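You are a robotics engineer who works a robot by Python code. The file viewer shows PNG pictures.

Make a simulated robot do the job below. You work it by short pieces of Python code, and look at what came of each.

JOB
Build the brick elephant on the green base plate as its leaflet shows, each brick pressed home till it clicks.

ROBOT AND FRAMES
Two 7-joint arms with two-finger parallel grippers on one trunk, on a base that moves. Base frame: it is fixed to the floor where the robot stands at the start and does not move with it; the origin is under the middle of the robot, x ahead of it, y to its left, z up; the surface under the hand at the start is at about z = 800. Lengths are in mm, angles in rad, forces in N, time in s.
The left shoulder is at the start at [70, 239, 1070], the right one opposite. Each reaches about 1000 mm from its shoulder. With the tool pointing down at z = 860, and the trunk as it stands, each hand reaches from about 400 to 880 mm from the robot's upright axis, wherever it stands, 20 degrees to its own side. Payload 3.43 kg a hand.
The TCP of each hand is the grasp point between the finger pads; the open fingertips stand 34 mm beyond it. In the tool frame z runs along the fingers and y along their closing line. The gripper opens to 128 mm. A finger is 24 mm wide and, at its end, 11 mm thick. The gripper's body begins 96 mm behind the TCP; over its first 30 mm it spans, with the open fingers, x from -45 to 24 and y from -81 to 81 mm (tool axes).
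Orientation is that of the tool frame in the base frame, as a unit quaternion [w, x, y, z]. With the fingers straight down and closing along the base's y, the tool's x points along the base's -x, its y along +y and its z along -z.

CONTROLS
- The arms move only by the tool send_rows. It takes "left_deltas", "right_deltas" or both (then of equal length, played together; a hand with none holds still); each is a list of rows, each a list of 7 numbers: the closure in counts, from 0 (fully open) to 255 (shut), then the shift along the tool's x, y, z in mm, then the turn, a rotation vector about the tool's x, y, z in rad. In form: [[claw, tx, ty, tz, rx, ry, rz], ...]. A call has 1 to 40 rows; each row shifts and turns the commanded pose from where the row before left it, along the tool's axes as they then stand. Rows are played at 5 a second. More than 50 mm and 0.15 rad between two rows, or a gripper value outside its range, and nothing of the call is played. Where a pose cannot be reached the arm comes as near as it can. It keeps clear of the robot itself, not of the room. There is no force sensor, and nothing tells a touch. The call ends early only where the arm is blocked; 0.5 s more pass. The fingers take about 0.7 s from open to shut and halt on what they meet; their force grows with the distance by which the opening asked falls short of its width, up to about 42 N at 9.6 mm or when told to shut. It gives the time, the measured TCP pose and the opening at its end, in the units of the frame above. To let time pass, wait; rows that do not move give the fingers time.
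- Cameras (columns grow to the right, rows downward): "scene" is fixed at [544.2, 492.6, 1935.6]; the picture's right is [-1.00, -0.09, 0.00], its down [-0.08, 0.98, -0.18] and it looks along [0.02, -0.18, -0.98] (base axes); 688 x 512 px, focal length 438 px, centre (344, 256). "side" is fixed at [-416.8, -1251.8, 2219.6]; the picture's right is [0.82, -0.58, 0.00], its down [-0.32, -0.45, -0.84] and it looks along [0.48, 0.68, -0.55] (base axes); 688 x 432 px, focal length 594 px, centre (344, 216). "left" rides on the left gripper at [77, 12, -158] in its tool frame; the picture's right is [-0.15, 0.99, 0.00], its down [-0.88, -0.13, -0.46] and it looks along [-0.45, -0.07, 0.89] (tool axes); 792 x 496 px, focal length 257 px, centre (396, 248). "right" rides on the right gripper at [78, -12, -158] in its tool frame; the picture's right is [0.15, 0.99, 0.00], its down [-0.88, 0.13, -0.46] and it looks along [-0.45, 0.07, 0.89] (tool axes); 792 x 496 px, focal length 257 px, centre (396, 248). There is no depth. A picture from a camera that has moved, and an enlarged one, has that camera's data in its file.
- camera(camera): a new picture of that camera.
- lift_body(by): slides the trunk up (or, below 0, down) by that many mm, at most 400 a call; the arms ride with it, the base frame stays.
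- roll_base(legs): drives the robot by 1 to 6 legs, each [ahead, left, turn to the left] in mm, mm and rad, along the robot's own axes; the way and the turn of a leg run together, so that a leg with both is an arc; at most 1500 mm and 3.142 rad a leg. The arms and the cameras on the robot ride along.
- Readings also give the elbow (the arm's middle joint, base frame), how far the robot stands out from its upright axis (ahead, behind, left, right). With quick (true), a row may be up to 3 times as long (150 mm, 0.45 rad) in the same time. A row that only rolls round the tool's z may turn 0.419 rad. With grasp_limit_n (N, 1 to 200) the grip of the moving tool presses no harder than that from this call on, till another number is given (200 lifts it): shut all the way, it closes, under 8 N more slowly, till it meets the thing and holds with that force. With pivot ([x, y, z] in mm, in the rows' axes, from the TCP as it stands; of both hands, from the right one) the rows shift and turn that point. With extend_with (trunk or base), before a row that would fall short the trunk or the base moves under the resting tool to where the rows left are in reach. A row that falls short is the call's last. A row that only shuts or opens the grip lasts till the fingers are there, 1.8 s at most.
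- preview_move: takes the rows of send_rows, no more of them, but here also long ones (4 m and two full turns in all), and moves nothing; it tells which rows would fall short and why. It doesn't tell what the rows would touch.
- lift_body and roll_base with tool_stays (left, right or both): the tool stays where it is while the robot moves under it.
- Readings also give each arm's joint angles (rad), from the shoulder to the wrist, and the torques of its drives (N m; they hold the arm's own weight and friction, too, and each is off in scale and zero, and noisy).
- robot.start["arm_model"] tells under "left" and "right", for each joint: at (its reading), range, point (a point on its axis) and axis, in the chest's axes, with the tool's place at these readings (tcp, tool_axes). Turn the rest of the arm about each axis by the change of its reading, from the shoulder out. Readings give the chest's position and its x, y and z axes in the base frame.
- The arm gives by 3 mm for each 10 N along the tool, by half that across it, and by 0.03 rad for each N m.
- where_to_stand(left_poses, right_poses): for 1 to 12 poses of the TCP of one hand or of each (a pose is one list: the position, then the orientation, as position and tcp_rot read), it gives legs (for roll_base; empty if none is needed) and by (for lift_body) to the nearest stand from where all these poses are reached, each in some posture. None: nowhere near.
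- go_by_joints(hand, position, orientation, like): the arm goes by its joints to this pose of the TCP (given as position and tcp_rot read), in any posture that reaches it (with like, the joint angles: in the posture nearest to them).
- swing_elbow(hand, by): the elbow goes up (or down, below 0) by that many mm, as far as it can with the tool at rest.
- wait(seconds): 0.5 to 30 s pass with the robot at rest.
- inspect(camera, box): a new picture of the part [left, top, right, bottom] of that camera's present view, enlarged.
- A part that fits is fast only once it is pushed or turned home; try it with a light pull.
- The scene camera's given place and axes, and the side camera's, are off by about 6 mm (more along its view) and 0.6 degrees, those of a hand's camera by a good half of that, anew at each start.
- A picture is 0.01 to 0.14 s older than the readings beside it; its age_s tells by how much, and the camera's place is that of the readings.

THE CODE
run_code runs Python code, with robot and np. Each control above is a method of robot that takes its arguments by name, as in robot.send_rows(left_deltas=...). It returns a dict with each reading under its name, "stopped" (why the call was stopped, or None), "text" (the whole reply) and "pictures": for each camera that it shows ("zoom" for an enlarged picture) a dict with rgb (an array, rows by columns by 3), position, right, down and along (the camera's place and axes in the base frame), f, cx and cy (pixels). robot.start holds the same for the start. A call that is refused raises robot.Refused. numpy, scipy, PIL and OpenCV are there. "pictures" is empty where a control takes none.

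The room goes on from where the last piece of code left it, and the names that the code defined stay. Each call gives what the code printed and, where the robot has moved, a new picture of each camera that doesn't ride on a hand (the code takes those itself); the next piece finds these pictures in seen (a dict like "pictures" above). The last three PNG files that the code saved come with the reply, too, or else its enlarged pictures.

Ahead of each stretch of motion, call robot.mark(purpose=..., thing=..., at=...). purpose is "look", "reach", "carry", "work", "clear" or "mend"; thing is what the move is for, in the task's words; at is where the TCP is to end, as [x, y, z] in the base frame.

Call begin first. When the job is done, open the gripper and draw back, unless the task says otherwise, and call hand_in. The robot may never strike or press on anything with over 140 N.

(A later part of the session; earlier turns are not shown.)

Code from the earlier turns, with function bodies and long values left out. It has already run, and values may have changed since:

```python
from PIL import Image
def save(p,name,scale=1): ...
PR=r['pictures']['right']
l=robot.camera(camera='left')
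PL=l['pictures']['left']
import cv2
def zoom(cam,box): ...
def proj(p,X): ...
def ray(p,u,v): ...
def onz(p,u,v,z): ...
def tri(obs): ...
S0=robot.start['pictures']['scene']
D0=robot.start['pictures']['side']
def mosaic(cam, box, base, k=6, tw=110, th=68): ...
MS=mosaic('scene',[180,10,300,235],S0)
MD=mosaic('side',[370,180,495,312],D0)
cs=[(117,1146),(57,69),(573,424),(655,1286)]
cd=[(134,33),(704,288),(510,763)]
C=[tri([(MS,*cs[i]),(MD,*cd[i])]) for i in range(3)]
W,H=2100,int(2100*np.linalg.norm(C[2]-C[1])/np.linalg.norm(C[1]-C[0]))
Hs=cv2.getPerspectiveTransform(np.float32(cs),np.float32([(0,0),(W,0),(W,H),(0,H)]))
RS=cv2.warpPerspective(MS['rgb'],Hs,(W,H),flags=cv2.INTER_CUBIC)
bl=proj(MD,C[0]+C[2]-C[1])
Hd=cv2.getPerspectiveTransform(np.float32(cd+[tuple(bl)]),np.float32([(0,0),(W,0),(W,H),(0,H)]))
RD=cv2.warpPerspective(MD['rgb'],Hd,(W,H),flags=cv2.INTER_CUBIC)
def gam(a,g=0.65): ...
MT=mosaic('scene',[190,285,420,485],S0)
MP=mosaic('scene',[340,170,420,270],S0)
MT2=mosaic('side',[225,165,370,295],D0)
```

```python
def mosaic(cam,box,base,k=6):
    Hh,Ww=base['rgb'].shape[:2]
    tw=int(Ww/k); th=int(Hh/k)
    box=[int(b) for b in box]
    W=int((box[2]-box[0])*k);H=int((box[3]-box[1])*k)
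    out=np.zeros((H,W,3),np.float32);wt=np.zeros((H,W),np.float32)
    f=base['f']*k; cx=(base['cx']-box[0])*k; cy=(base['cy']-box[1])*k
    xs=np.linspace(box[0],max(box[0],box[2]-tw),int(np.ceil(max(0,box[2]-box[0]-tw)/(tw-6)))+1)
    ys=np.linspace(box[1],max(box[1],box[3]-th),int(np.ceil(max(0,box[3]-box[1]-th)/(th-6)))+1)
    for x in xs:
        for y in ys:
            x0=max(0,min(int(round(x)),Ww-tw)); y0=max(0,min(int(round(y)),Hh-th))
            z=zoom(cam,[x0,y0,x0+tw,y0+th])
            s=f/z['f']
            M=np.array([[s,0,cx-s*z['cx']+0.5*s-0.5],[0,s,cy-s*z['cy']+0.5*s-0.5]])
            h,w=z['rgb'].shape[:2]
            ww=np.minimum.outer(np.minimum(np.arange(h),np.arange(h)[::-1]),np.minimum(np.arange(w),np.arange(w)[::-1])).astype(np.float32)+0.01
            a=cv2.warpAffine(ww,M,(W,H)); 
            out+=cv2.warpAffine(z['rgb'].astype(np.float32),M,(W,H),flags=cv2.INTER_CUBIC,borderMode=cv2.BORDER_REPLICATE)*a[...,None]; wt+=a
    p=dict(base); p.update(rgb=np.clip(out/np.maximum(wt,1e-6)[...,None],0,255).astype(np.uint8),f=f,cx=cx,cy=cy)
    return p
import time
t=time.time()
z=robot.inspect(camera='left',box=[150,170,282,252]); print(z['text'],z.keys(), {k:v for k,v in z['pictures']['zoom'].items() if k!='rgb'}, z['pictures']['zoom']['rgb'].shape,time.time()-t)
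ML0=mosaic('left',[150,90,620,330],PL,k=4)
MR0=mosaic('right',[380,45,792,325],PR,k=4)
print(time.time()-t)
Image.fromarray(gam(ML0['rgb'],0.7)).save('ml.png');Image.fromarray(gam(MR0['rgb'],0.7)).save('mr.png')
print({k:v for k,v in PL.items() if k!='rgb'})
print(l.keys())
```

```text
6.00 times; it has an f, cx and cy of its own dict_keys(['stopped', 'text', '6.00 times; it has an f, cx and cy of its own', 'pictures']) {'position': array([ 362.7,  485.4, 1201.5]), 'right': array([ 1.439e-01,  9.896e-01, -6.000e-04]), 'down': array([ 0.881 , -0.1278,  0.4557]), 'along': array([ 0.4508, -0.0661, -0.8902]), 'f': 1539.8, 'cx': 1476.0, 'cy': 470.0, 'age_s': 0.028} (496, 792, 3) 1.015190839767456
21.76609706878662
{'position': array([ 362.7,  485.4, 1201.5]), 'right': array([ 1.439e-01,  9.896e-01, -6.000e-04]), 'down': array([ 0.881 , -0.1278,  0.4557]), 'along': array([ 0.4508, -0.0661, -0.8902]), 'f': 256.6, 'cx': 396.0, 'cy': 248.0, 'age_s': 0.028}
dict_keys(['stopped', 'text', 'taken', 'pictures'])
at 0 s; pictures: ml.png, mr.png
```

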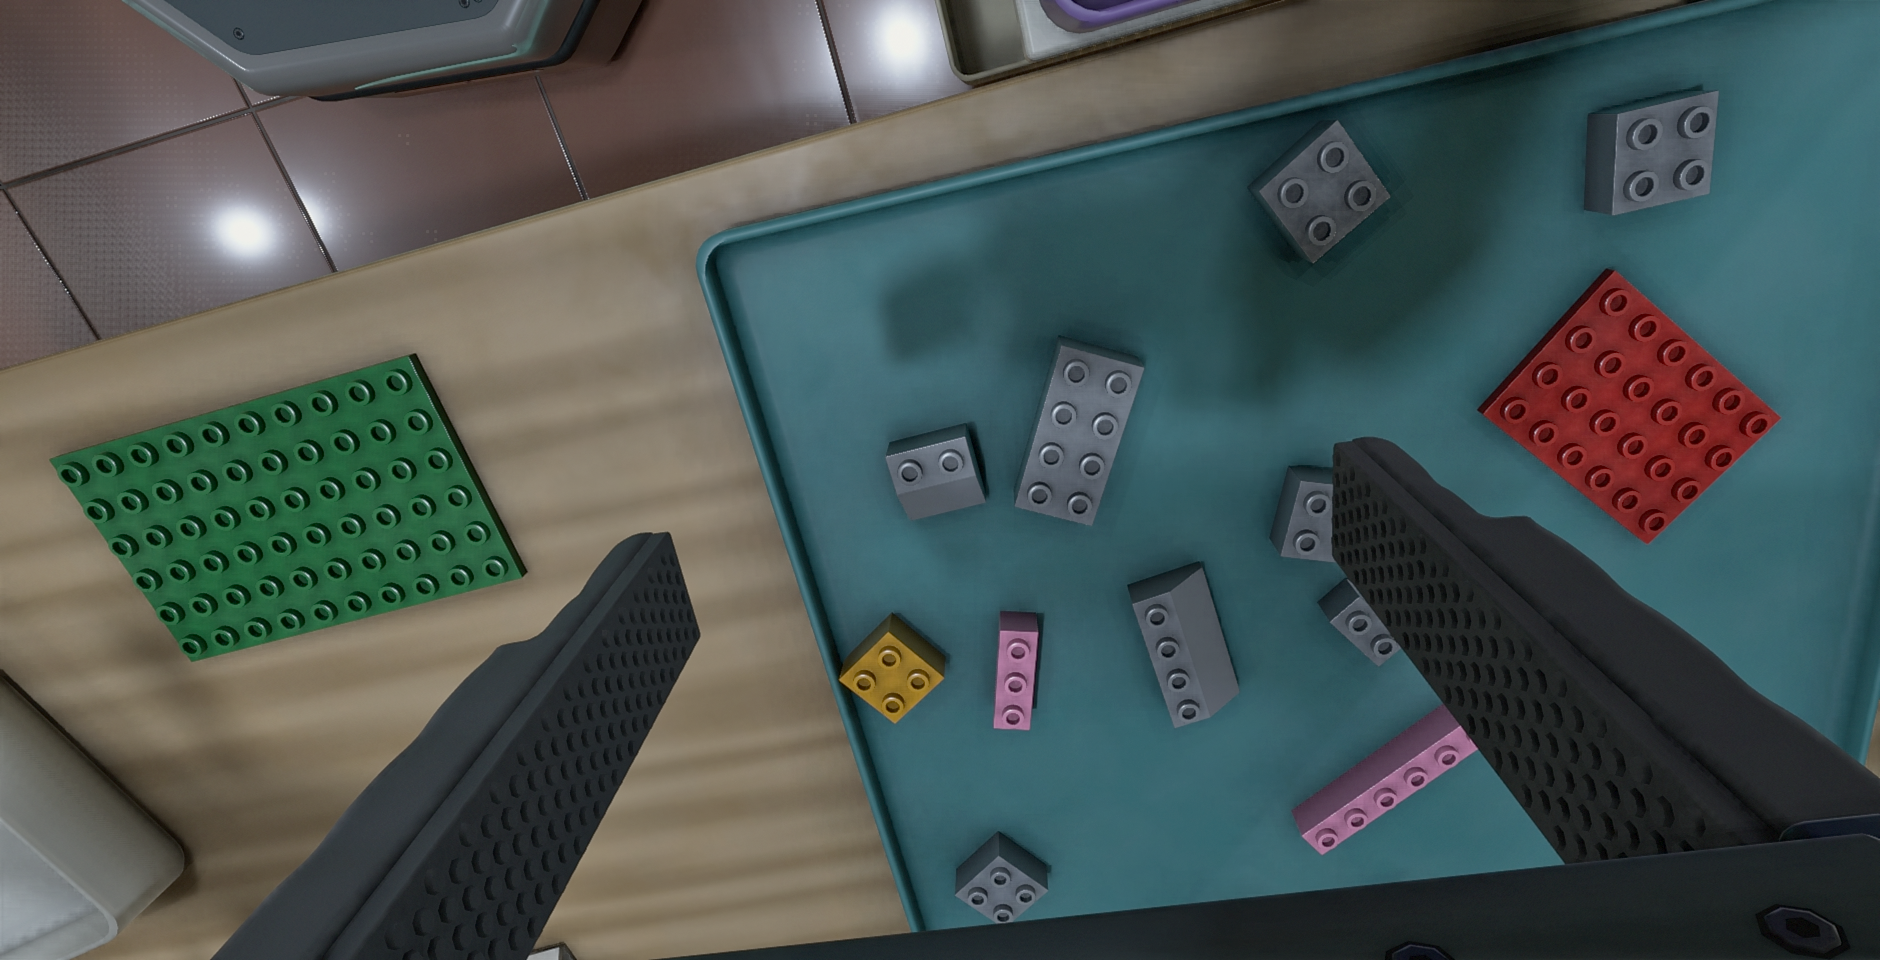

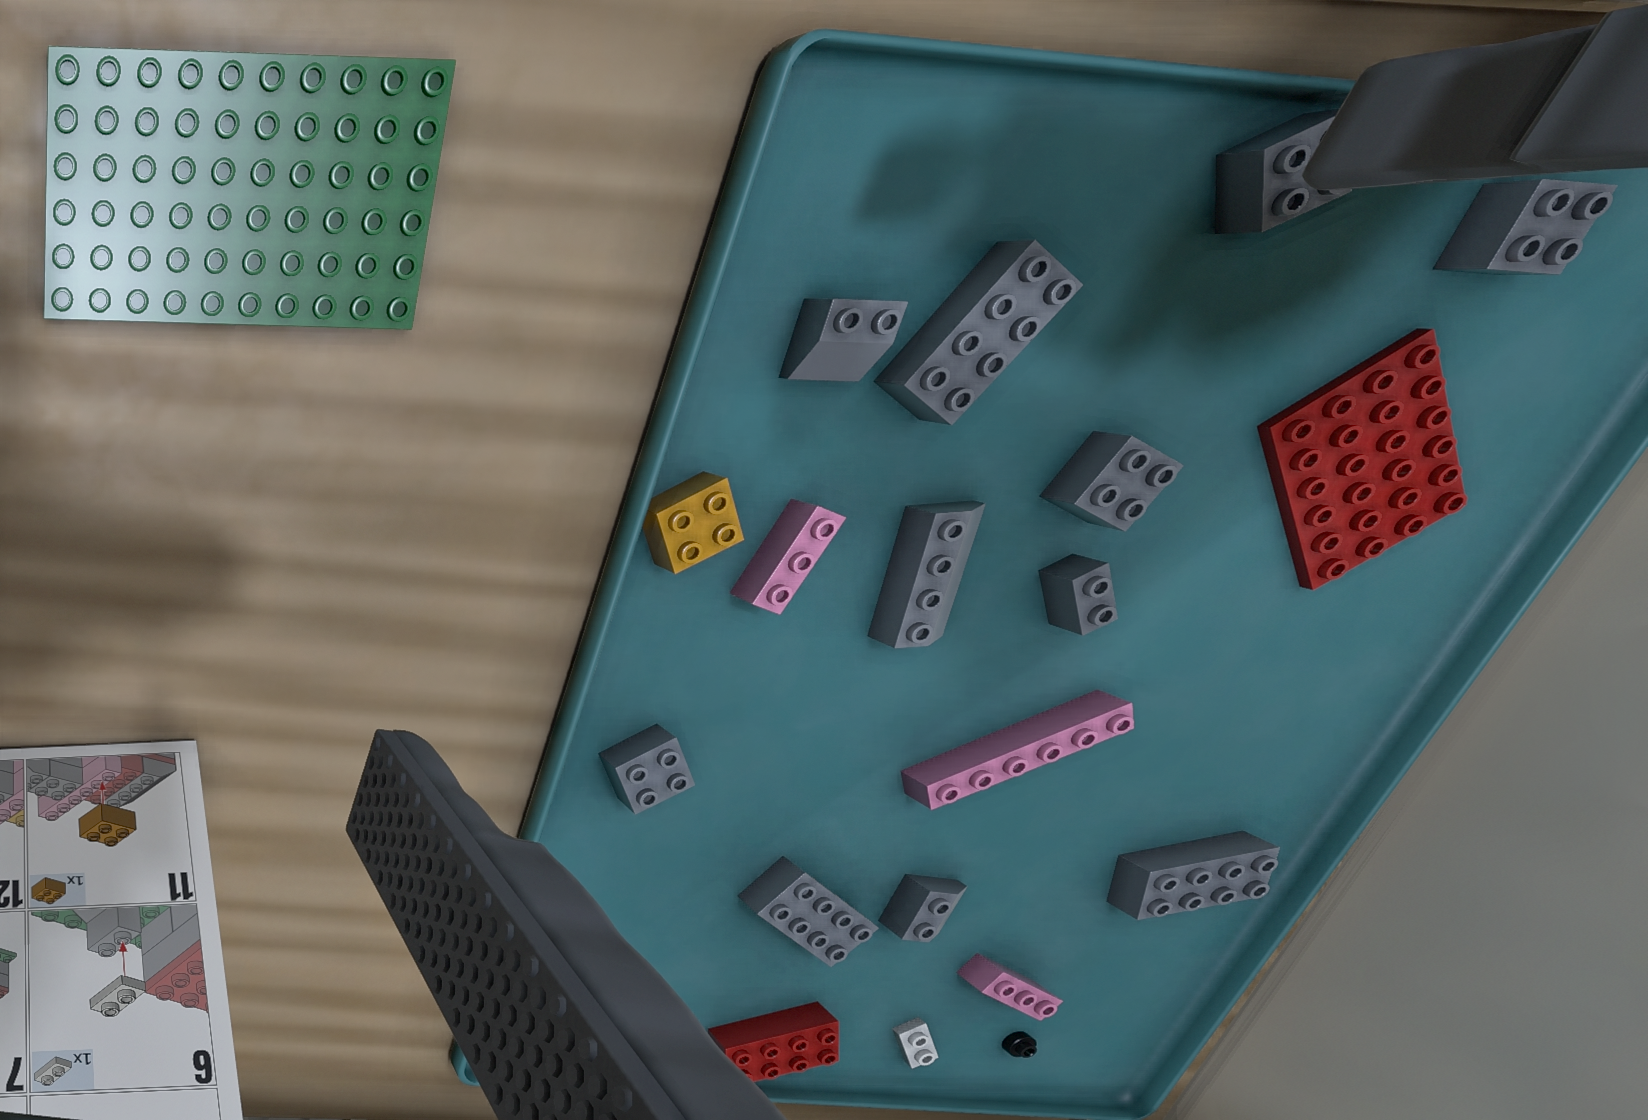

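```python
from scipy.spatial.transform import Rotation as Rot
from scipy.optimize import least_squares
np.set_printoptions(precision=2,suppress=True,linewidth=160)
pts={
'p00':[(MP,342,120),(ML0,50,459),(MR0,49,46)],
'p01':[(MP,365,468),(ML0,412,354),(MR0,455,60),(MT2,417,690)],
'p11':[(MP,146,477),(ML0,522,575),(MR0,412,330),(MT2,537,625)],
'p10':[(MP,129,128),(ML0,192,661),(MR0,44,318)],
'r0':[(MT,1021,733),(ML0,1485,411),(MR0,1270,424),(MT2,213,345)],
'r1':[(MT,1129,851),(ML0,1615,270),(MR0,1433,329)],
'r2':[(MT,958,1021),(ML0,1780,417),(MR0,1467,506)],
'r3':[(MT,850,902),(ML0,1648,543),(MR0,1311,588),(MT2,244,273)],
'g0':[(MT,1036,277),(ML0,1015,506),(MR0,907,379),(MT2,353,449)],
'g1':[(MT,1172,348),(ML0,1060,344),(MR0,1034,240),(MT2,256,457)],
'g2':[(MT,1138,416),(ML0,1143,367),(MR0,1082,285),(MT2,252,431)],
'g3':[(MT,1001,345),(ML0,1091,525),(MR0,948,424),(MT2,349,423)],
}
for k,o in pts.items():
    X=tri(o); print(k,X,[np.round(proj(p,X)-(u,v),1) for p,u,v in o], 'LR',tri([q for q in o if q[0] is ML0 or q[0] is MR0]))
```

```text
p00 [434.96  91.58 797.78] [array([-1.6, -1.5]), array([3.1, 1.2]), array([ 0.8, -5. ])] LR [435.4   91.06 797.61]
p01 [416.67 253.37 804.14] [array([-4.9,  0.6]), array([-6.2,  7. ]), array([11.2, -4.9]), array([-1.9,  5.8])] LR [416.29 251.87 795.07]
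p11 [511.88 264.56 804.76] [array([-4.1, -1.9]), array([-2.4,  7.1]), array([ 8.7, -3.7]), array([-2.3,  5.4])] LR [512.67 263.04 797.33]
p10 [530.89 103.29 798.45] [array([-2. , -2.6]), array([2.6, 0.8]), array([ 1.6, -4.3])] LR [531.58 102.38 798.02]
r0 [493.72 659.94 807.9 ] [array([-9.2, -3.6]), array([-6.2, -1.5]), array([18.9,  1. ]), array([-2.6,  5.2])] LR [495.87 665.49 797.25]
r1 [446.39 704.77 802.88] [array([-10.9,   1. ]), array([-8.3, -7.1]), array([12., -4.])] LR [449.03 710.39 796.39]
r2 [511.22 774.47 805.13] [array([-12.2,  -1. ]), array([-7.9, -7.1]), array([14. , -3.9])] LR [515.15 781.1  798.4 ]
r3 [558.46 730.95 807.39] [array([-11.1,  -4.8]), array([-5.2, -4.5]), array([19.2,  1.2]), array([-1.6,  4.6])] LR [562.2  736.32 798.48]
g0 [501.39 475.64 822.71] [array([-6.3, -3.7]), array([-4. , -0.1]), array([12.9,  1.8]), array([-2.6,  5. ])] LR [502.62 476.31 815.63]
g1 [443.07 500.17 824.24] [array([-6.5, -2.8]), array([-3. ,  3.1]), array([21.6, -4.9]), array([-0.,  7.])] LR [444.3  501.75 813.  ]
g2 [455.43 528.97 823.98] [array([-7.3, -2.6]), array([-3.8,  2.5]), array([20.8, -3.7]), array([-0.7,  6.7])] LR [456.9  531.49 812.75]
g3 [514.64 504.4  821.33] [array([-8.6, -4.6]), array([-3.5,  1.2]), array([15.4, -0.4]), array([-3. ,  5.9])] LR [516.63 505.75 812.66]
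at 0 s; pictures: none, as the robot has not moved
```

```python
from scipy.ndimage import map_coordinates, gaussian_filter
G=dict(P=16.0,gap=0.2,HB=19.2,HP=6.4,sr=4.8,si=3.2,sh=3.6,lip=3.4)
TYPES={'b22':(2,2,'B',0),'b24':(4,2,'B',0),'b12':(2,1,'B',0),'b13':(3,1,'B',0),'b16':(6,1,'B',0),'p12':(2,1,'P',0),'p46':(6,4,'P',0),
       'base':(10,6,'P',0),'s22':(2,2,'B',1),'s24':(4,2,'B',1),'eye':(1,1,'P',2)}
def geom(t,G=G):
    nx,ny,hk,sl=TYPES[t];P=G['P'];h=G['HB'] if hk=='B' else G['HP']
    if t=='base': h=G.get('HBase',h)
    a=nx*P/2-G['gap'];b=ny*P/2-G['gap']
    studs=[((i-(nx-1)/2)*P,(j-(ny-1)/2)*P) for i in range(nx) for j in range(ny) if not(sl==1 and j==1)]
    if sl==1: prof=[(-b,0),(b,0),(b,G['lip']),(G.get('ridge',0.0),h),(-b,h)]
    else: prof=[(-b,0),(b,0),(b,h),(-b,h)]
    return a,b,h,np.array(studs),np.array(prof),sl
def planes(t,G=G):
    a,b,h,st,prof,sl=geom(t,G)
    if sl==2:
        an=np.arange(16)*np.pi/8
        N=[(np.cos(x),np.sin(x),0) for x in an]+[(0,0,1),(0,0,-1)];D=[a]*16+[h,0]
        return np.array(N),np.array(D)
    N=[(1,0,0),(-1,0,0)];D=[a,a]
    for k in range(len(prof)):
        p,q=prof[k],prof[(k+1)%len(prof)];e=q-p;n=np.array([e[1],-e[0]]);n/=np.linalg.norm(n)
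        N.append((0,n[0],n[1]));D.append(n@p)
    return np.array(N,float),np.array(D)
def samples(t,G=G,step=2.0,nc=14):
    a,b,h,st,prof,sl=geom(t,G); a0,b0,h0,_,prof0,_=geom(t)
    X=[];T=[];K=[]
    def line(p,q,L,k):
        p=np.array(p,float);q=np.array(q,float);n=max(2,int(L/step));d=(q-p)/np.linalg.norm(q-p)
        for s in (np.arange(n)+0.5)/n: X.append(p+s*(q-p));T.append(d);K.append(k)
    def circ(c,r,n,k):
        for x in (np.arange(n)+.5)*2*np.pi/n: X.append(np.array(c)+r*np.array([np.cos(x),np.sin(x),0]));T.append((-np.sin(x),np.cos(x),0));K.append(k)
    if sl==2:
        circ((0,0,h),a,28,0);circ((0,0,0),a,28,1)
    else:
        for k in range(len(prof)):
            p,q=prof[k],prof[(k+1)%len(prof)];L=np.linalg.norm(NOM[t][k])
            line((-a,p[0],p[1]),(a,p[0],p[1]),TYPES[t][0]*16,1 if p[1]==0 else 0)
            for s in(-1,1): line((s*a,p[0],p[1]),(s*a,q[0],q[1]),L,1 if (p[1]==0 and q[1]==0) else 0)
    for s in st:
        circ((s[0],s[1],h+G['sh']),G['sr'],nc,2);circ((s[0],s[1],h+G['sh']),G['si'],nc,3);circ((s[0],s[1],h),G['sr'],nc,4)
    return np.array(X),np.array(T),np.array(K)
NOM={t:np.roll(geom(t)[4],-1,0)-geom(t)[4] for t in TYPES}
def hit_convex(N,D,X,C,eps=0.15):
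    d=C-X;L=np.linalg.norm(d,axis=1,keepdims=True);d=d/L
    num=(D-eps)[None]-X@N.T;den=d@N.T
    with np.errstate(divide='ignore',invalid='ignore'): tt=num/den
    t0=np.where(den<0,tt,-1e9).max(1);t1=np.where(den>0,tt,1e9).min(1)
    par=((np.abs(den)<1e-12)&(num<0)).any(1)
    return (np.maximum(t0,0)<np.minimum(t1,L[:,0]))&~par
def occl(t,R,p,X,C,eps=0.1):
    Xl=(X-p)@R;Cl=(C-p)@R
    N,D=planes(t);o=hit_convex(N,D,Xl,Cl,eps)
    a,b,h,st,prof,sl=geom(t)
    d=Cl-Xl;d/=np.linalg.norm(d,axis=1,keepdims=True)
    dz=np.where(np.abs(d[:,2])<1e-6,1e-6,d[:,2])
    ta=(h-Xl[:,2])/dz;tb=(h+G['sh']-eps-Xl[:,2])/dz
    lo=np.maximum(np.minimum(ta,tb),0);hi=np.maximum(ta,tb)
    dd=np.maximum((d[:,:2]**2).sum(1),1e-9)
    for s in st:
        e=s-Xl[:,:2];tc=np.clip((e*d[:,:2]).sum(1)/dd,lo,np.maximum(hi,lo))
        o|=(hi>lo)&(np.linalg.norm(e-tc[:,None]*d[:,:2],axis=1)<G['sr']-eps)
    return o
def Rz(a): return Rot.from_rotvec([0,0,a]).as_matrix()
def prep(p,sig=1.0):
    key='_L%.1f'%sig
    if key not in p:
        a=np.sqrt(p['rgb'].astype(np.float32)+2)
        p[key]=cv2.GaussianBlur(a,(0,0),sig)
    return p[key]
def samp(img,uv):
    sh=uv.shape[:-1];q=(uv.reshape(-1,2)-0.5).astype(np.float32)
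    n=len(q);m=int(np.ceil(n/1000))*1000;qq=np.zeros((m,2),np.float32);qq[:n]=q;qq=qq.reshape(-1,1000,2)
    return cv2.remap(img,qq[...,0],qq[...,1],cv2.INTER_LINEAR,borderMode=cv2.BORDER_REPLICATE).reshape(m,-1)[:n].reshape(*sh,-1)
def normals(p,X,T):
    uv=proj(p,X);d=proj(p,X+0.05*T)-uv;d/=np.linalg.norm(d,axis=1,keepdims=True)+1e-12
    return uv,np.stack([-d[:,1],d[:,0]],1)
def inside(p,uv,m=3):
    h,w=p['rgb'].shape[:2];return (uv[:,0]>m)&(uv[:,0]<w-m)&(uv[:,1]>m)&(uv[:,1]<h-m)
def match(p,X,T,rad,sig=1.0,thr=0.06):
    uv,n=normals(p,X,T);s=np.arange(-rad-1,rad+1.01,0.5)
    tg=np.stack([n[:,1],-n[:,0]],1);img=prep(p,sig)
    pr=sum(samp(img,uv[:,None]+s[None,:,None]*n[:,None]+k*tg[:,None]) for k in(-1,0,1))/3
    g=np.linalg.norm(pr[:,2:]-pr[:,:-2],axis=2);s=s[1:-1]
    pk=(g[:,1:-1]>=g[:,2:])&(g[:,1:-1]>=g[:,:-2])
    sc=np.where(pk,np.sqrt(g[:,1:-1])*np.exp(-0.5*(s[1:-1]/(0.7*rad))**2),0)
    k=sc.argmax(1)+1;i=np.arange(len(X));gm=g[i,k]
    den=g[i,k-1]-2*gm+g[i,k+1];off=np.where(den<-1e-9,0.5*(g[i,k-1]-g[i,k+1])/np.minimum(den,-1e-9),0)
    ok=(sc.max(1)>0)&(gm>thr)&inside(p,uv)
    return uv+(s[k]+0.5*np.clip(off,-1,1))[:,None]*n,n,np.where(ok,np.sqrt(np.minimum(gm/0.4,1)),0)
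def score(p,X,T,shifts,sig=1.5):
    uv,n=normals(p,X,T);ok=inside(p,uv);img=prep(p,sig)
    U=proj(p,X[ok][None]+shifts[:,None]);n=n[ok][None]
    g=np.linalg.norm(samp(img,U+n)-samp(img,U-n),axis=2)
    return np.sqrt(np.minimum(g,1.5)).mean(1)
def draw(p,Xs,name=None,scale=1,crop=None,g=0.7):
    im=gam(p['rgb'],g);im=cv2.resize(im,None,fx=scale,fy=scale,interpolation=cv2.INTER_CUBIC) if scale!=1 else im.copy()
    cols=[(0,255,0),(255,255,0),(0,255,255),(255,0,255)]
    for k,X in enumerate(Xs):
        for u in proj(p,X)*scale:
            if np.all(np.abs(u)<1e4): cv2.circle(im,(int(round((u[0]-.5)*16)),int(round((u[1]-.5)*16))),14,cols[k%4],-1,cv2.LINE_AA,4)
    if crop is not None: im=im[int(crop[1]*scale):int(crop[3]*scale),int(crop[0]*scale):int(crop[2]*scale)]
    if name: Image.fromarray(im).save(name)
    return im
# initial guesses: first and last stud along the part's x in the scene mosaic
ini={'gA':('b22',(225,108),(199,103),(231,82)),'gB':('b22',(584,165),(557,161),(589,139)),'gC':('b22',(955,571),(943,546),(980,559)),
'gD':('b22',(1251,588),(1246,615),(1279,595)),'gE':('b22',(1227,876),(1207,854),(1247,854)),'or':('b22',(880,114),(853,109),(886,88)),
'pk1':('b13',(850,237),(813,227),(888,247)),'pk2':('b13',(261,810),(279,771),(244,850)),'pk6':('b16',(629,627),(577,541),(680,715)),
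's1':('s22',(1070,207),(1089,187),(1091,226)),'s2':('s22',(389,628),(371,608),(411,609)),'s4':('s24',(841,419),(779,408),(896,391)),
'L1':('b24',(1087,345),(1044,300),(1148,354)),'L2':('b24',(381,456),(396,395),(333,498)),'L3':('b24',(454,979),(418,923),(451,1047)),
'red':('b24',(152,498),(114,450),(154,562)),'rp':('p46',(990,875),(1021,758),(877,901)),'g12':('b12',(828,604),(812,616),(844,592)),
'wh':('p12',(153,730),(136,742),(170,717)),'e1':('eye',(123,176),(123,176),(133,176)),'e2':('eye',(153,895),(153,895),(163,895))}
ZT=803.
parts={}
for k,(t,c,a,b) in ini.items():
    z=ZT+geom(t)[2]+G['sh'];A=onz(MT,*a,z);B=onz(MT,*b,z);Cc=onz(MT,*c,z)
    yaw=np.arctan2(*(B-A)[1::-1])
    if t[0]=='s':
        if (Rz(yaw)[:,1]@(Cc-A))<0: yaw+=np.pi
    parts[k]=dict(t=t,p=np.array([Cc[0],Cc[1],ZT]),yaw=yaw)
z=800+10.;A=onz(MP,326,133,z);B=onz(MP,347,450,z);Cc=(onz(MP,146,142,z)+B)/2
parts['base']=dict(t='base',p=np.array([Cc[0],Cc[1],800.]),yaw=np.arctan2(*(B-A)[1::-1]))
for k,v in parts.items(): print(k,v['p'],round(np.degrees(v['yaw']),1))
def vis(t,R,p,C,occ=(),GG=G):
    X,T,K=samples(t,GG);X=X@R.T+p;T=T@R.T
    o=occl(t,R,p,X,C)
    for (t2,R2,p2) in occ: o|=occl(t2,R2,p2,X,C,eps=0.3)
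    return X,T,K,~o
Xs=[]
for k,v in parts.items():
    X,T,K,m=vis(v['t'],Rz(v['yaw']),v['p'],MT['position']);Xs.append(X[m])
draw(MT,Xs,'a.png');
```

```text
gA [844.19 436.29 803.  ] -141.0
gB [691.11 447.08 803.  ] -140.3
gC [522.49 597.69 803.  ] 166.1
gD [401.76 594.07 803.  ] -145.1
gE [404.3  705.87 803.  ] -175.1
or [569.39 415.26 803.  ] -142.6
pk1 [577.33 467.26 803.  ] 170.2
pk2 [792.44 713.94 803.  ] 72.1
pk6 [652.66 630.93 803.  ] 127.3
s1 [486.84 447.06 803.  ] 277.2
s2 [749.79 639.65 803.  ] 3.5
s4 [574.33 541.38 803.  ] 13.0
L1 [475.56 502.89 803.  ] 157.7
L2 [761.36 572.32 803.  ] 64.4
L3 [707.72 770.79 803.  ] 112.4
red [852.83 596.98 803.  ] 117.8
rp [498.23 716.14 803.  ] 48.2
g12 [572.91 615.05 803.  ] -139.1
wh [843.3  689.41 803.  ] -139.0
e1 [886.89 467.83 803.  ] -175.1
e2 [834.51 752.64 803.  ] -175.1
base [472.73 180.59 800.  ] 97.4
at 0 s; pictures: a.png
```

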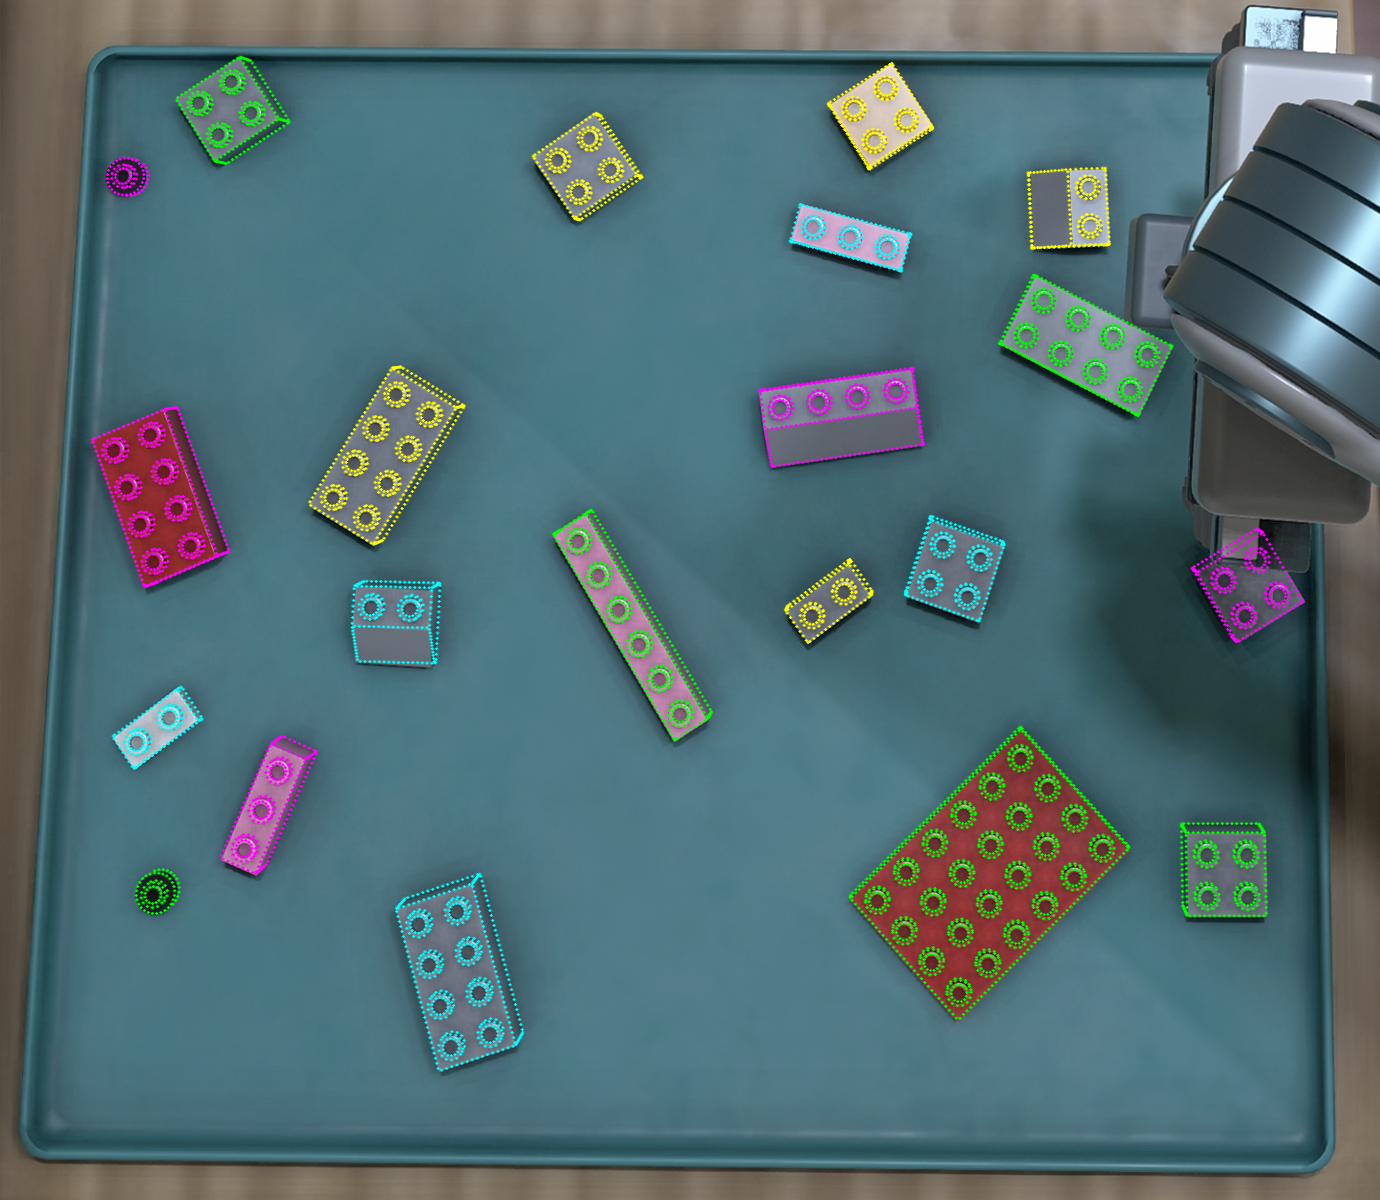

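```python
def corr(p,c):
    # c: shift (mm) and turn (deg) in the camera's own axes
    A=np.stack([p['right'],p['down'],p['along']],1);U,_,Vt=np.linalg.svd(A);A=U@Vt
    B=A@Rot.from_rotvec(np.radians(c[3:6])).as_matrix()
    q=dict(p);q.update(position=p['position']+A@c[:3],right=B[:,0],down=B[:,1],along=B[:,2]);return q
hz={'p':806.4,'r':809.4,'g':822.2}
X3={k:onz(o[0][0],o[0][1],o[0][2],hz[k[0]]) for k,o in pts.items()}
CC={'scene':np.zeros(6)}
for nm,M in(('left',ML0),('right',MR0),('side',MT2)):
    ob=[(X3[k],u,v) for k,o in pts.items() for p,u,v in o if p is M]
    f=lambda c:np.r_[np.concatenate([proj(corr(M,c),X)-(u,v) for X,u,v in ob]),c[:3]/10,c[3:]/1]
    s=least_squares(f,np.zeros(6));CC[nm]=s.x;print(nm,s.x,np.abs(s.fun).max())
views=[('scene',MT,[k for k in parts if k not in('base','gD')]),('scene',MP,['base']),
('left',ML0,['base','gD','gE','rp','s1','L1','or','pk1','s4','gB']),
('right',MR0,['base','gE','rp','s1','L1','or','pk1','s4','gB','gC','g12','pk6','L2','s2','L3','pk2','wh','e2']),
('side',MT2,['s1','L1','or','pk1','s4','gB','gC','g12','pk6','L2','s2','L3','pk2','wh','e2'])]
for _,M,_ in views: prep(M,1.0);prep(M,1.5)
gk=['HB','HP','sr','si','sh','lip','gap','HBase'];G['HBase']=6.4
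from scipy.sparse import lil_matrix
def BA(rad,free_geo):
    names=list(parts);cams=list(CC)
    obs=[]
    for nm,M,ks in views:
        q=corr(M,CC[nm])
        for k in ks:
            v=parts[k];X,T,K,m=vis(v['t'],Rz(v['yaw']),v['p'],q['position'])
            idx=np.where(m)[0];uv,n,w=match(q,X[idx],T[idx],rad)
            w=w*np.where(K[idx]==4,0.5,1)
            obs.append((nm,M,k,idx,uv,n,w))
    x0=np.r_[np.concatenate([CC[c] for c in cams]),parts['gA']['p'][2],parts['base']['p'][2],[G[g] for g in gk],np.concatenate([[*parts[k]['p'][:2],parts[k]['yaw']] for k in names])]
    o=24+2+len(gk)
    def unpack(x):
        GG=dict(G);GG.update({g:x[26+i] for i,g in enumerate(gk)});return GG
    cache={}
    def f(x):
        GG=unpack(x);key=tuple(x[26:o])
        if key not in cache: cache[key]={t:samples(t,GG)[0] for t in TYPES}
        SS=cache[key];r=[];qs={}
        for nm,M,k,idx,uv,n,w in obs:
            if id(M) not in qs: i=cams.index(nm);qs[id(M)]=corr(M,x[6*i:6*i+6])
            j=o+3*names.index(k);p=np.array([x[j],x[j+1],x[25] if k=='base' else x[24]])
            X=SS[parts[k]['t']][idx]@Rz(x[j+2]).T+p
            e=((proj(qs[id(M)],X)-uv)*n).sum(1);r.append(w*e/np.sqrt(1+(e/1.0)**2/4)*0.5)
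        for i,c in enumerate(cams):
            s=(2.0,0.2) if c in('left','right') else (5,0.4)
            r+= [x[6*i:6*i+3]/s[0],x[6*i+3:6*i+6]/s[1]]
        r.append((x[26:o]-x0[26:o])*(0.5 if free_geo else 100))
        return np.concatenate(r)
    sp=lil_matrix((len(f(x0)),len(x0)),dtype=int);row=0
    for nm,M,k,idx,*_ in obs:
        i=cams.index(nm);j=o+3*names.index(k);sp[row:row+len(idx),6*i:6*i+6]=1;sp[row:row+len(idx),24:o]=1;sp[row:row+len(idx),j:j+3]=1;row+=len(idx)
    sp[row:,:o]=1
    from scipy.optimize._numdiff import approx_derivative,group_columns
    sp=sp.tocsr();grp=group_columns(sp);x=x0.copy()
    for it in range(3):
        J=approx_derivative(f,x,method='2-point',abs_step=1e-4,sparsity=(sp,grp)).toarray();r=f(x)
        x=x-np.linalg.solve(J.T@J+1e-6*np.eye(len(x)),J.T@r)
    for i,c in enumerate(cams):CC[c]=x[6*i:6*i+6]
    G.update(unpack(x))
    for i,k in enumerate(names): j=o+3*i;parts[k]['p']=np.array([x[j],x[j+1],x[25] if k=='base' else x[24]]);parts[k]['yaw']=x[j+2]
    print(rad,np.sqrt(np.mean(f(x)**2)),x[24:o])
t=time.time()
for rad,fg in((5,0),(4,0),(3,1),(2.5,1),(2,1)): BA(rad,fg)
print(time.time()-t,CC,G)
for k,v in parts.items(): print(k,v['p'],round(np.degrees(v['yaw']),1))
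q=corr(ML0,CC['left']);Xs=[]
for k in views[2][2]:
    v=parts[k];X,T,K,m=vis(v['t'],Rz(v['yaw']),v['p'],q['position']);Xs.append(X[m])
draw(q,Xs,'a.png',scale=2,crop=[820,300,1300,740]);draw(q,Xs,'b.png',scale=2,crop=[30,330,560,680]);
```

```text
left [ 0.35 -0.3  -1.58  0.19 -0.05 -0.79] 3.984698806386632
right [ 2.56 -3.02 -5.03 -0.35  0.32 -0.18] 4.504815259704799
side [-6.19 19.42  9.75  0.45 -0.02 -0.84] 3.140348489218127
5 0.48711992333312876 [803.35 799.95  19.19   6.4    4.72   3.22   3.57   3.4    0.2    6.4 ]
4 0.42078171477961684 [804.63 800.24  19.19   6.39   4.64   3.21   3.56   3.4    0.21   6.4 ]
3 0.33265319739591204 [806.01 801.26  18.69   5.9    4.5    3.05   3.81   4.12   0.21   5.93]
2.5 0.2739880281793609 [805.99 801.36  18.7    5.92   4.52   2.98   4.04   6.37   0.23   5.8 ]
2 0.24387976248767748 [805.85 801.37  18.74   5.9    4.55   2.96   4.13   6.77   0.23   5.72]
32.55084013938904 {'scene': array([ 2.32, -1.3 ,  4.25,  0.01, -0.31,  0.47]), 'left': array([-0.81,  2.52,  2.02, -0.09, -0.08, -0.34]), 'right': array([ 1.59,  0.45, -1.53, -0.11,  0.22,  0.18]), 'side': array([-10.95,   3.09,  -1.91,   0.09,   0.29,  -0.49])} {'P': 16.0, 'gap': np.float64(0.22842813646378182), 'HB': np.float64(18.739143825331094), 'HP': np.float64(5.900979367511977), 'sr': np.float64(4.5455751277554075), 'si': np.float64(2.960080841544693), 'sh': np.float64(4.129814174642065), 'lip': np.float64(6.770907588873395), 'HBase': np.float64(5.723013585226383)}
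gA [848.05 432.64 805.85] -141.6
gB [695.77 444.43 805.85] -139.1
gC [528.3  595.9  805.85] 165.4
gD [408.06 592.64 805.85] -144.8
gE [411.52 703.8  805.85] -175.5
or [573.61 413.9  805.85] -141.8
pk1 [582.1  465.41 805.85] 168.9
pk2 [798.12 709.8  805.85] 72.4
pk6 [658.56 627.95 805.85] 126.8
s1 [491.64 446.2  805.85] 276.5
s2 [755.06 636.2  805.85] 1.2
s4 [580.1  539.26 805.85] 12.6
L1 [481.08 501.65 805.85] 157.3
L2 [766.24 568.85 805.85] 64.3
L3 [714.17 766.56 805.85] 112.1
red [857.84 592.77 805.85] 117.1
rp [505.3  713.79 805.85] 47.7
g12 [578.69 612.56 805.85] -139.2
wh [849.02 684.72 805.85] -137.8
e1 [1231.92  622.48  805.85] 13990.7
e2 [840.37 757.23 805.85] 5231.2
base [475.98 180.52 801.37] 96.9
at 0 s; pictures: a.png, b.png
```

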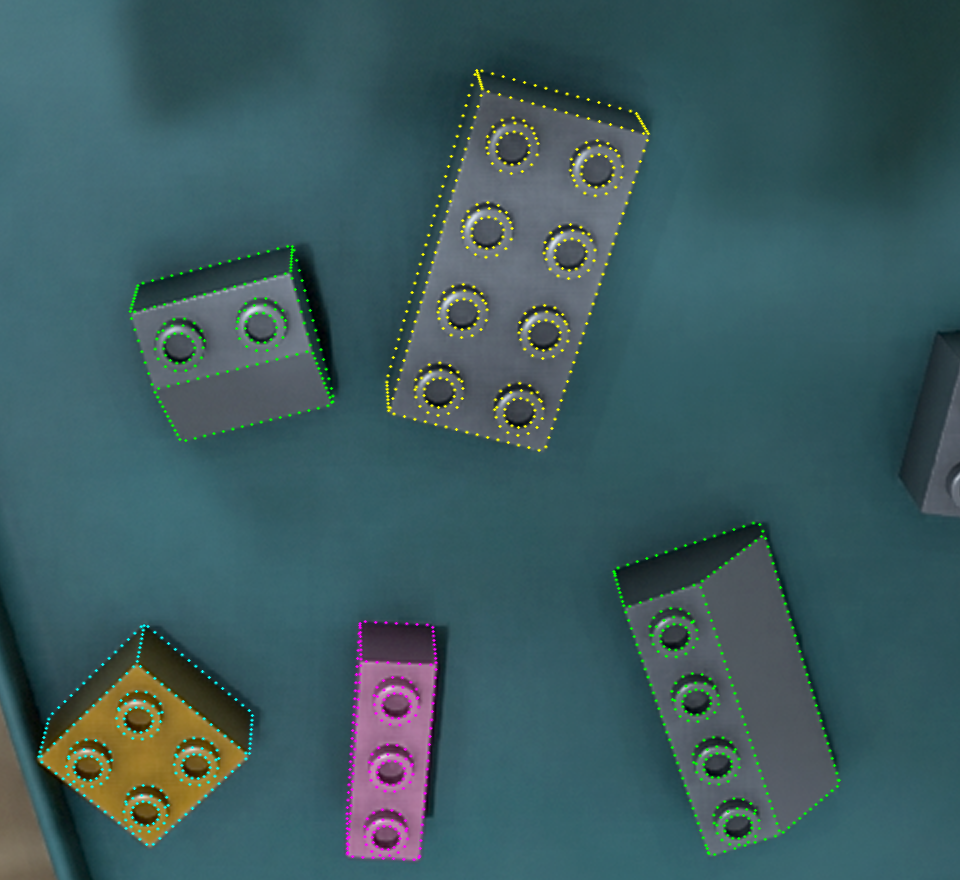

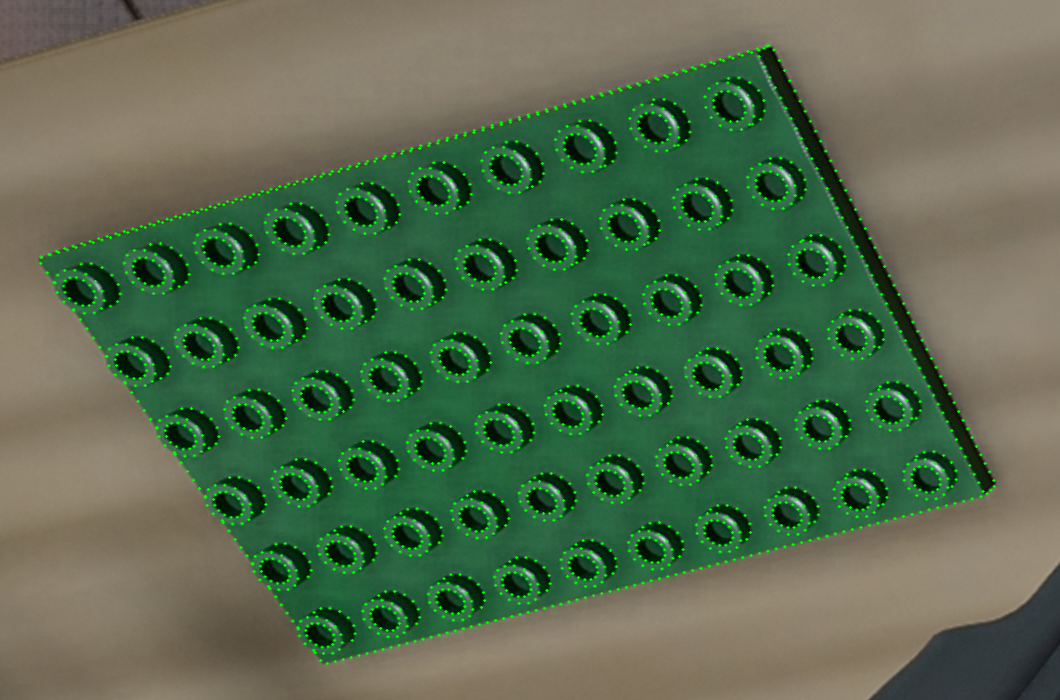

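```python
G.update(HB=19.2,HP=6.4,HBase=6.4,sr=4.6,si=3.0,sh=4.3,lip=6.4,gap=0.2)
qs=corr(MT,CC['scene'])
for k,c in(('e1',(123,176)),('e2',(153,895))):
    X=onz(qs,*c,805.5+10.5);parts[k]['p']=np.array([X[0],X[1],805.5]);parts[k]['yaw']=0;print(k,X)
def Rtool(psi): # fingers down; psi = heading of the tool's -x (0: camera on the robot's side)
    return Rz(psi)@np.diag([-1.,1,-1])
def quat(R):
    q=Rot.from_matrix(R).as_quat();return [float(q[3]),float(q[0]),float(q[1]),float(q[2])]
def Rq(q): return Rot.from_quat([q[1],q[2],q[3],q[0]]).as_matrix()
poses=[[*map(float,parts[k]['p'][:2]),842.]+quat(Rtool(0.3)) for k in('e1','e2','wh','red','L3','gD','gE','s1')]+[[480.,110.,845.]+quat(Rtool(0.12)),[470.,250.,845.]+quat(Rtool(0.12)),[470.,180.,960.]+quat(Rtool(0.12))]
w=robot.where_to_stand(left_poses=poses);print(w['text'])
z=zoom('scene',[400,130,688,400]);Image.fromarray(gam(z['rgb'],0.6)).save('a.png');ZB=z
z=zoom('side',[60,200,380,432]);Image.fromarray(gam(z['rgb'],0.6)).save('b.png');ZB2=z
z=zoom('left',[90,0,490,200]);Image.fromarray(gam(z['rgb'],0.6)).save('c.png');ZB3=z
```

```text
e1 [890.66 463.58 816.  ]
e2 [840.47 747.53 816.  ]
legs: None
by: None
at 0 s; pictures: scene, side, a.png, b.png, c.png
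```

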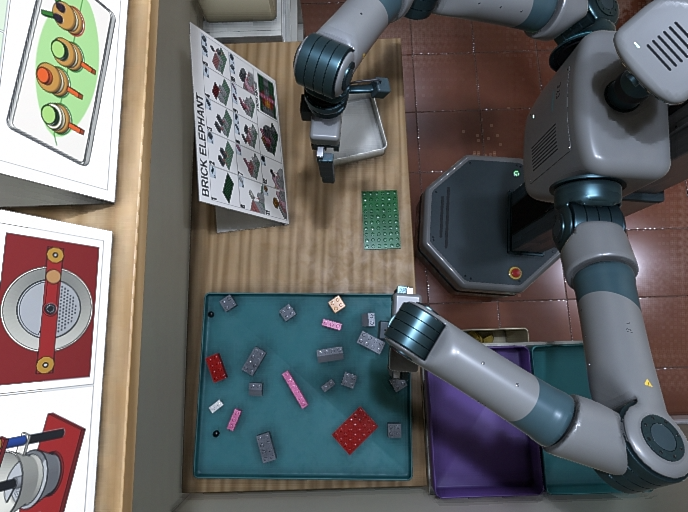

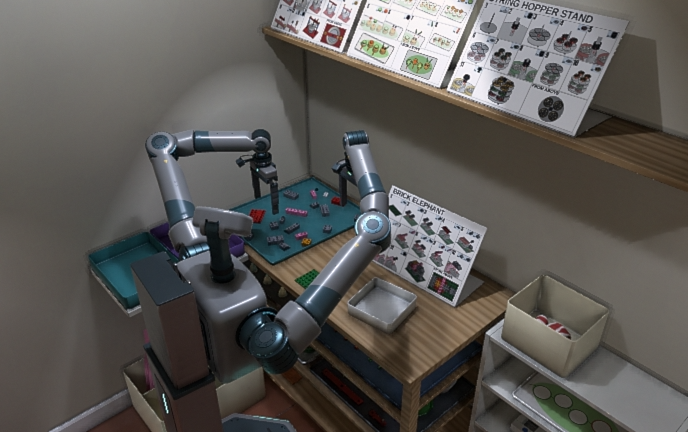

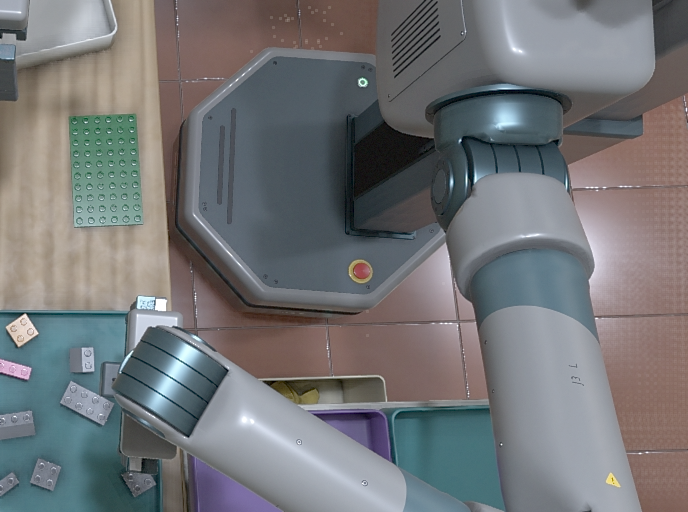

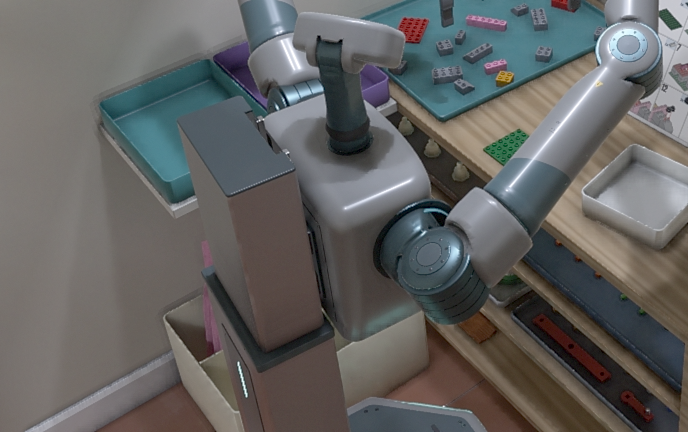

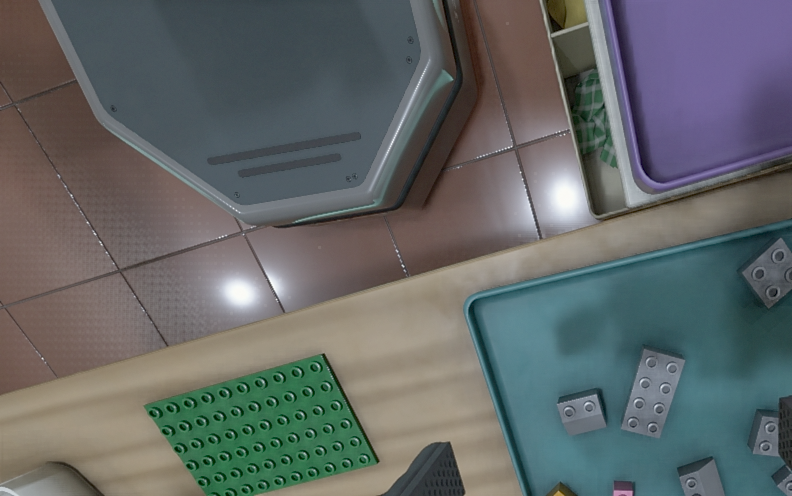

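```python
qS=corr(S0,CC['scene']);qB=corr(ZB,CC['scene']);qB2=corr(ZB2,CC['side']);qB3=corr(ZB3,CC['left']);qD=corr(D0,CC['side'])
print('table edge',onz(qS,401,40,801),onz(qS,413,285,801),onz(qS,426,486,801),'back',onz(qS,186,492,801),onz(qS,197,45,801))
print('table edge L',onz(qB3,0,394,801),onz(qB3,792,178,801))
X=tri([(qB,385,377),(qB2,338,352)]);print('box corner',X)
for z in(250,300,350,400): print(z,'box',onz(qB,385,377,z),onz(qB,262,379,z),onz(qB3,597,218,z),onz(qB3,552,35,z))
X=tri([(qB,205,208),(qB3,350,179)]);print('base screw',X)
for z in(100,X[2]): print(z,[onz(qB,*u,z)[:2] for u in((180,125),(176,228),(252,312),(360,313),(444,240),(272,48))])
X=tri([(qB,190,455),(qB3,640,190)]);print('purple',X)
for z in(700,750,800): print(z,'wall shelf',onz(qB3,630,205,z),onz(qB3,588,5,z),onz(qB,490,401,z),onz(qB,290,406,z))
print('upper shelf',tri([(qS,140,250),(qD,330,62)]),[onz(qS,150,20,z) for z in(1300,1400,1450)])
print('tray corners',[onz(qs,*u,818) for u in((92,48),(1215,53),(20,1160),(1335,1170))])
for k in('e1','e2','wh','red','L3','pk2','gA','L2','s2'):
    w=robot.where_to_stand(left_poses=[[*map(float,parts[k]['p'][:2]),842.]+quat(Rtool(0.3))]);print(k,w['legs'],w['by'])
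```

```text
table edge [ 451.65 -357.59  801.  ] [381.76 347.5  801.  ] [326.64 827.23 801.  ] back [897.85 886.64 801.  ] [1036.6  -298.47  801.  ]
table edge L [414.2  -20.21 801.  ] [352.19 610.36 801.  ]
box corner [  9.11 363.18 405.6 ]
250 box [-137.76  410.23  250.  ] [105.78 433.26 250.  ] [345.81 467.82 250.  ] [107.05 437.81 250.  ]
300 box [-117.55  412.61  300.  ] [118.75 434.96 300.  ] [346.86 468.68 300.  ] [120.65 440.25 300.  ]
350 box [-97.33 415.   350.  ] [131.72 436.66 350.  ] [347.9  469.54 350.  ] [134.25 442.69 350.  ]
400 box [-77.12 417.38 400.  ] [144.69 438.36 400.  ] [348.95 470.39 400.  ] [147.85 445.12 400.  ]
base screw [243.13 105.85 302.16]
100 [array([ 271.14, -132.4 ]), array([268.7 , 108.97]), array([ 93.07, 284.36]), array([-143.31,  268.16]), array([-328.35,   90.28]), array([  66.18, -335.9 ])]
302.16381197249325 [array([301.04, -63.66]), array([298.87, 151.07]), array([142.63, 307.1 ]), array([-67.66, 292.69]), array([-232.28,  134.44]), array([ 118.71, -244.7 ])]
purple [346.11 531.64 830.9 ]
700 wall shelf [349.44 505.08 700.  ] [216.35 489.45 700.  ] [-107.24  454.23  700.  ] [180.98 484.01 700.  ]
750 wall shelf [351.07 502.99 750.  ] [231.26 488.92 750.  ] [-80.89 455.7  750.  ] [195.64 484.27 750.  ]
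800 wall shelf [352.69 500.9  800.  ] [246.17 488.39 800.  ] [-54.53 457.16 800.  ] [210.3  484.53 800.  ]
upper shelf [ 721.76  434.43 1535.62] [array([ 901.24,   10.23, 1300.  ]), array([ 844.37,   86.24, 1400.  ]), array([ 815.94,  124.25, 1450.  ])]
tray corners [array([910.37, 411.09, 818.  ]), array([434.92, 376.21, 818.  ]), array([879.43, 849.56, 818.  ]), array([362.19, 811.59, 818.  ])]
e1 [[75.0, 75.0, 0.0], [0.0, 0.0, -0.524]] 0.0
e2 None None
wh None None
red [[75.0, 75.0, 0.0], [0.0, 0.0, -0.524]] 0.0
L3 [[75.0, 75.0, 0.0], [0.0, 0.0, -0.262]] 0.0
pk2 [[75.0, 75.0, 0.0], [0.0, 0.0, -0.524]] 0.0
gA [[75.0, 75.0, 0.0], [0.0, 0.0, -0.524]] 0.0
L2 [[75.0, 75.0, 0.0], [0.0, 0.0, -0.524]] 0.0
s2 [[75.0, 75.0, 0.0], [0.0, 0.0, -0.524]] 0.0
at 0 s; pictures: scene, side
```

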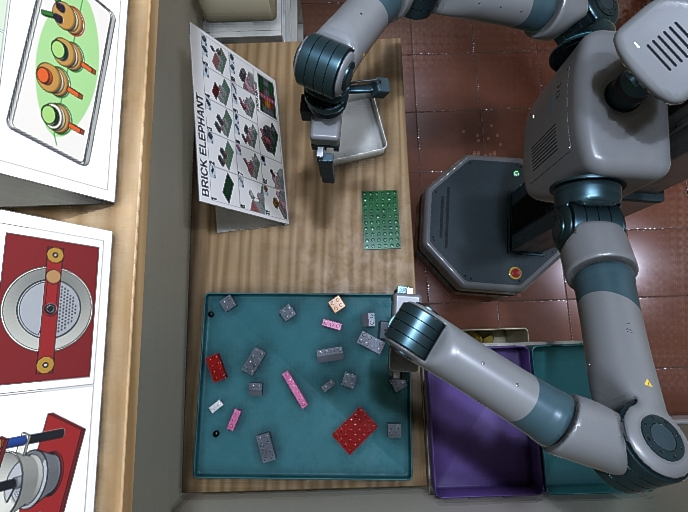

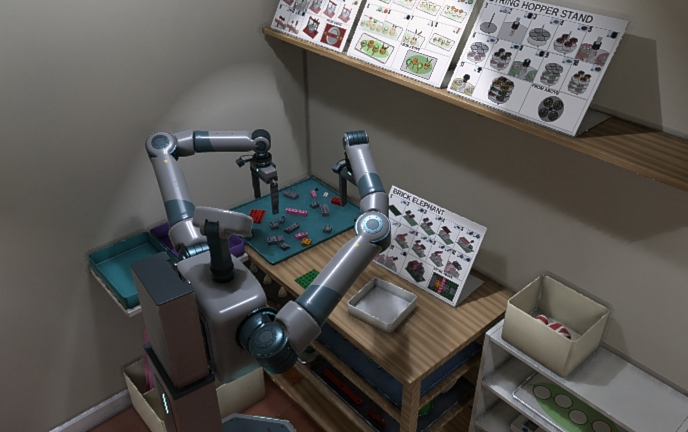

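```python
AM=robot.start['arm_model']
def fk(q,hand='left',all=False):
    m=AM[hand];R=np.eye(3);t=np.zeros(3);P=[];A=[]
    for i in range(7):
        p=np.array(m['point'][i]);a=np.array(m['axis'][i]);a=a/np.linalg.norm(a)
        P.append(R@p+t);A.append(R@a)
        Ri=Rot.from_rotvec(a*(q[i]-m['at'][i])).as_matrix()
        t=R@(p-Ri@p)+t;R=R@Ri
    X=R@np.array(m['tcp'])+t;Rt=R@np.array(m['tool_axes']).T
    return (X,Rt,np.array(P),np.array(A)) if all else (X,Rt)
q0=np.array(robot.start['left_joint angles'])
for q4 in(0.035,0.172,0.4,0.6,2.3,2.513):
    q=q0.copy();q[3]=q4;P=fk(q,all=True)[2];print(q4,np.linalg.norm(P[5]-P[1]))
def rows_between(p0,R0,p1,R1,claw):
    return [claw,*map(float,R0.T@(p1-p0)),*map(float,Rot.from_matrix(R0.T@R1).as_rotvec())]
p0=np.array(robot.start['left_position']);R0=Rq(robot.start['left_tcp_rot'])
r=robot.preview_move(left_deltas=[rows_between(p0,R0,np.array([830.,300,842]),Rtool(0.),0)]);print(r['text'],r.keys())
r=robot.preview_move(left_deltas=[rows_between(p0,R0,np.array([300.,300,842]),Rtool(0.),0)]);print(r['text'])
r=robot.preview_move(left_deltas=[rows_between(p0,R0,np.array([270.,280,600]),Rtool(0.7),0)]);print(r['text'])
```

```text
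0.035 766.1483758915263
0.172 767.9352589603653
0.4 763.04071194724
0.6 750.7052479310397
2.3 381.36893618586726
2.513 311.04121048709175
left hand would fall short: row 1 (row 1: joint 1, 2 at its end (1 is at the shoulder); short by 118.0 mm and 0.0 rad; another posture of the arm reaches the last pose; with extend_with the robot looks for a place from which the rows are in reach) dict_keys(['stopped', 'text', 'left hand would fall short', 'pictures'])
left hand would fall short: row 1 (row 1: joint 4 at its end (1 is at the shoulder); short by 104.0 mm and 0.0 rad; the last pose is in reach with the trunk moved by -200.0 mm; with extend_with the robot looks for a place from which the rows are in reach)
left hand would fall short: row 1 (row 1: joint 4 at its end (1 is at the shoulder); short by 245.0 mm and 0.332 rad; the last pose is in reach with the trunk moved by 50.0 mm; with extend_with the robot looks for a place from which the rows are in reach)
at 0 s; pictures: scene, side
```

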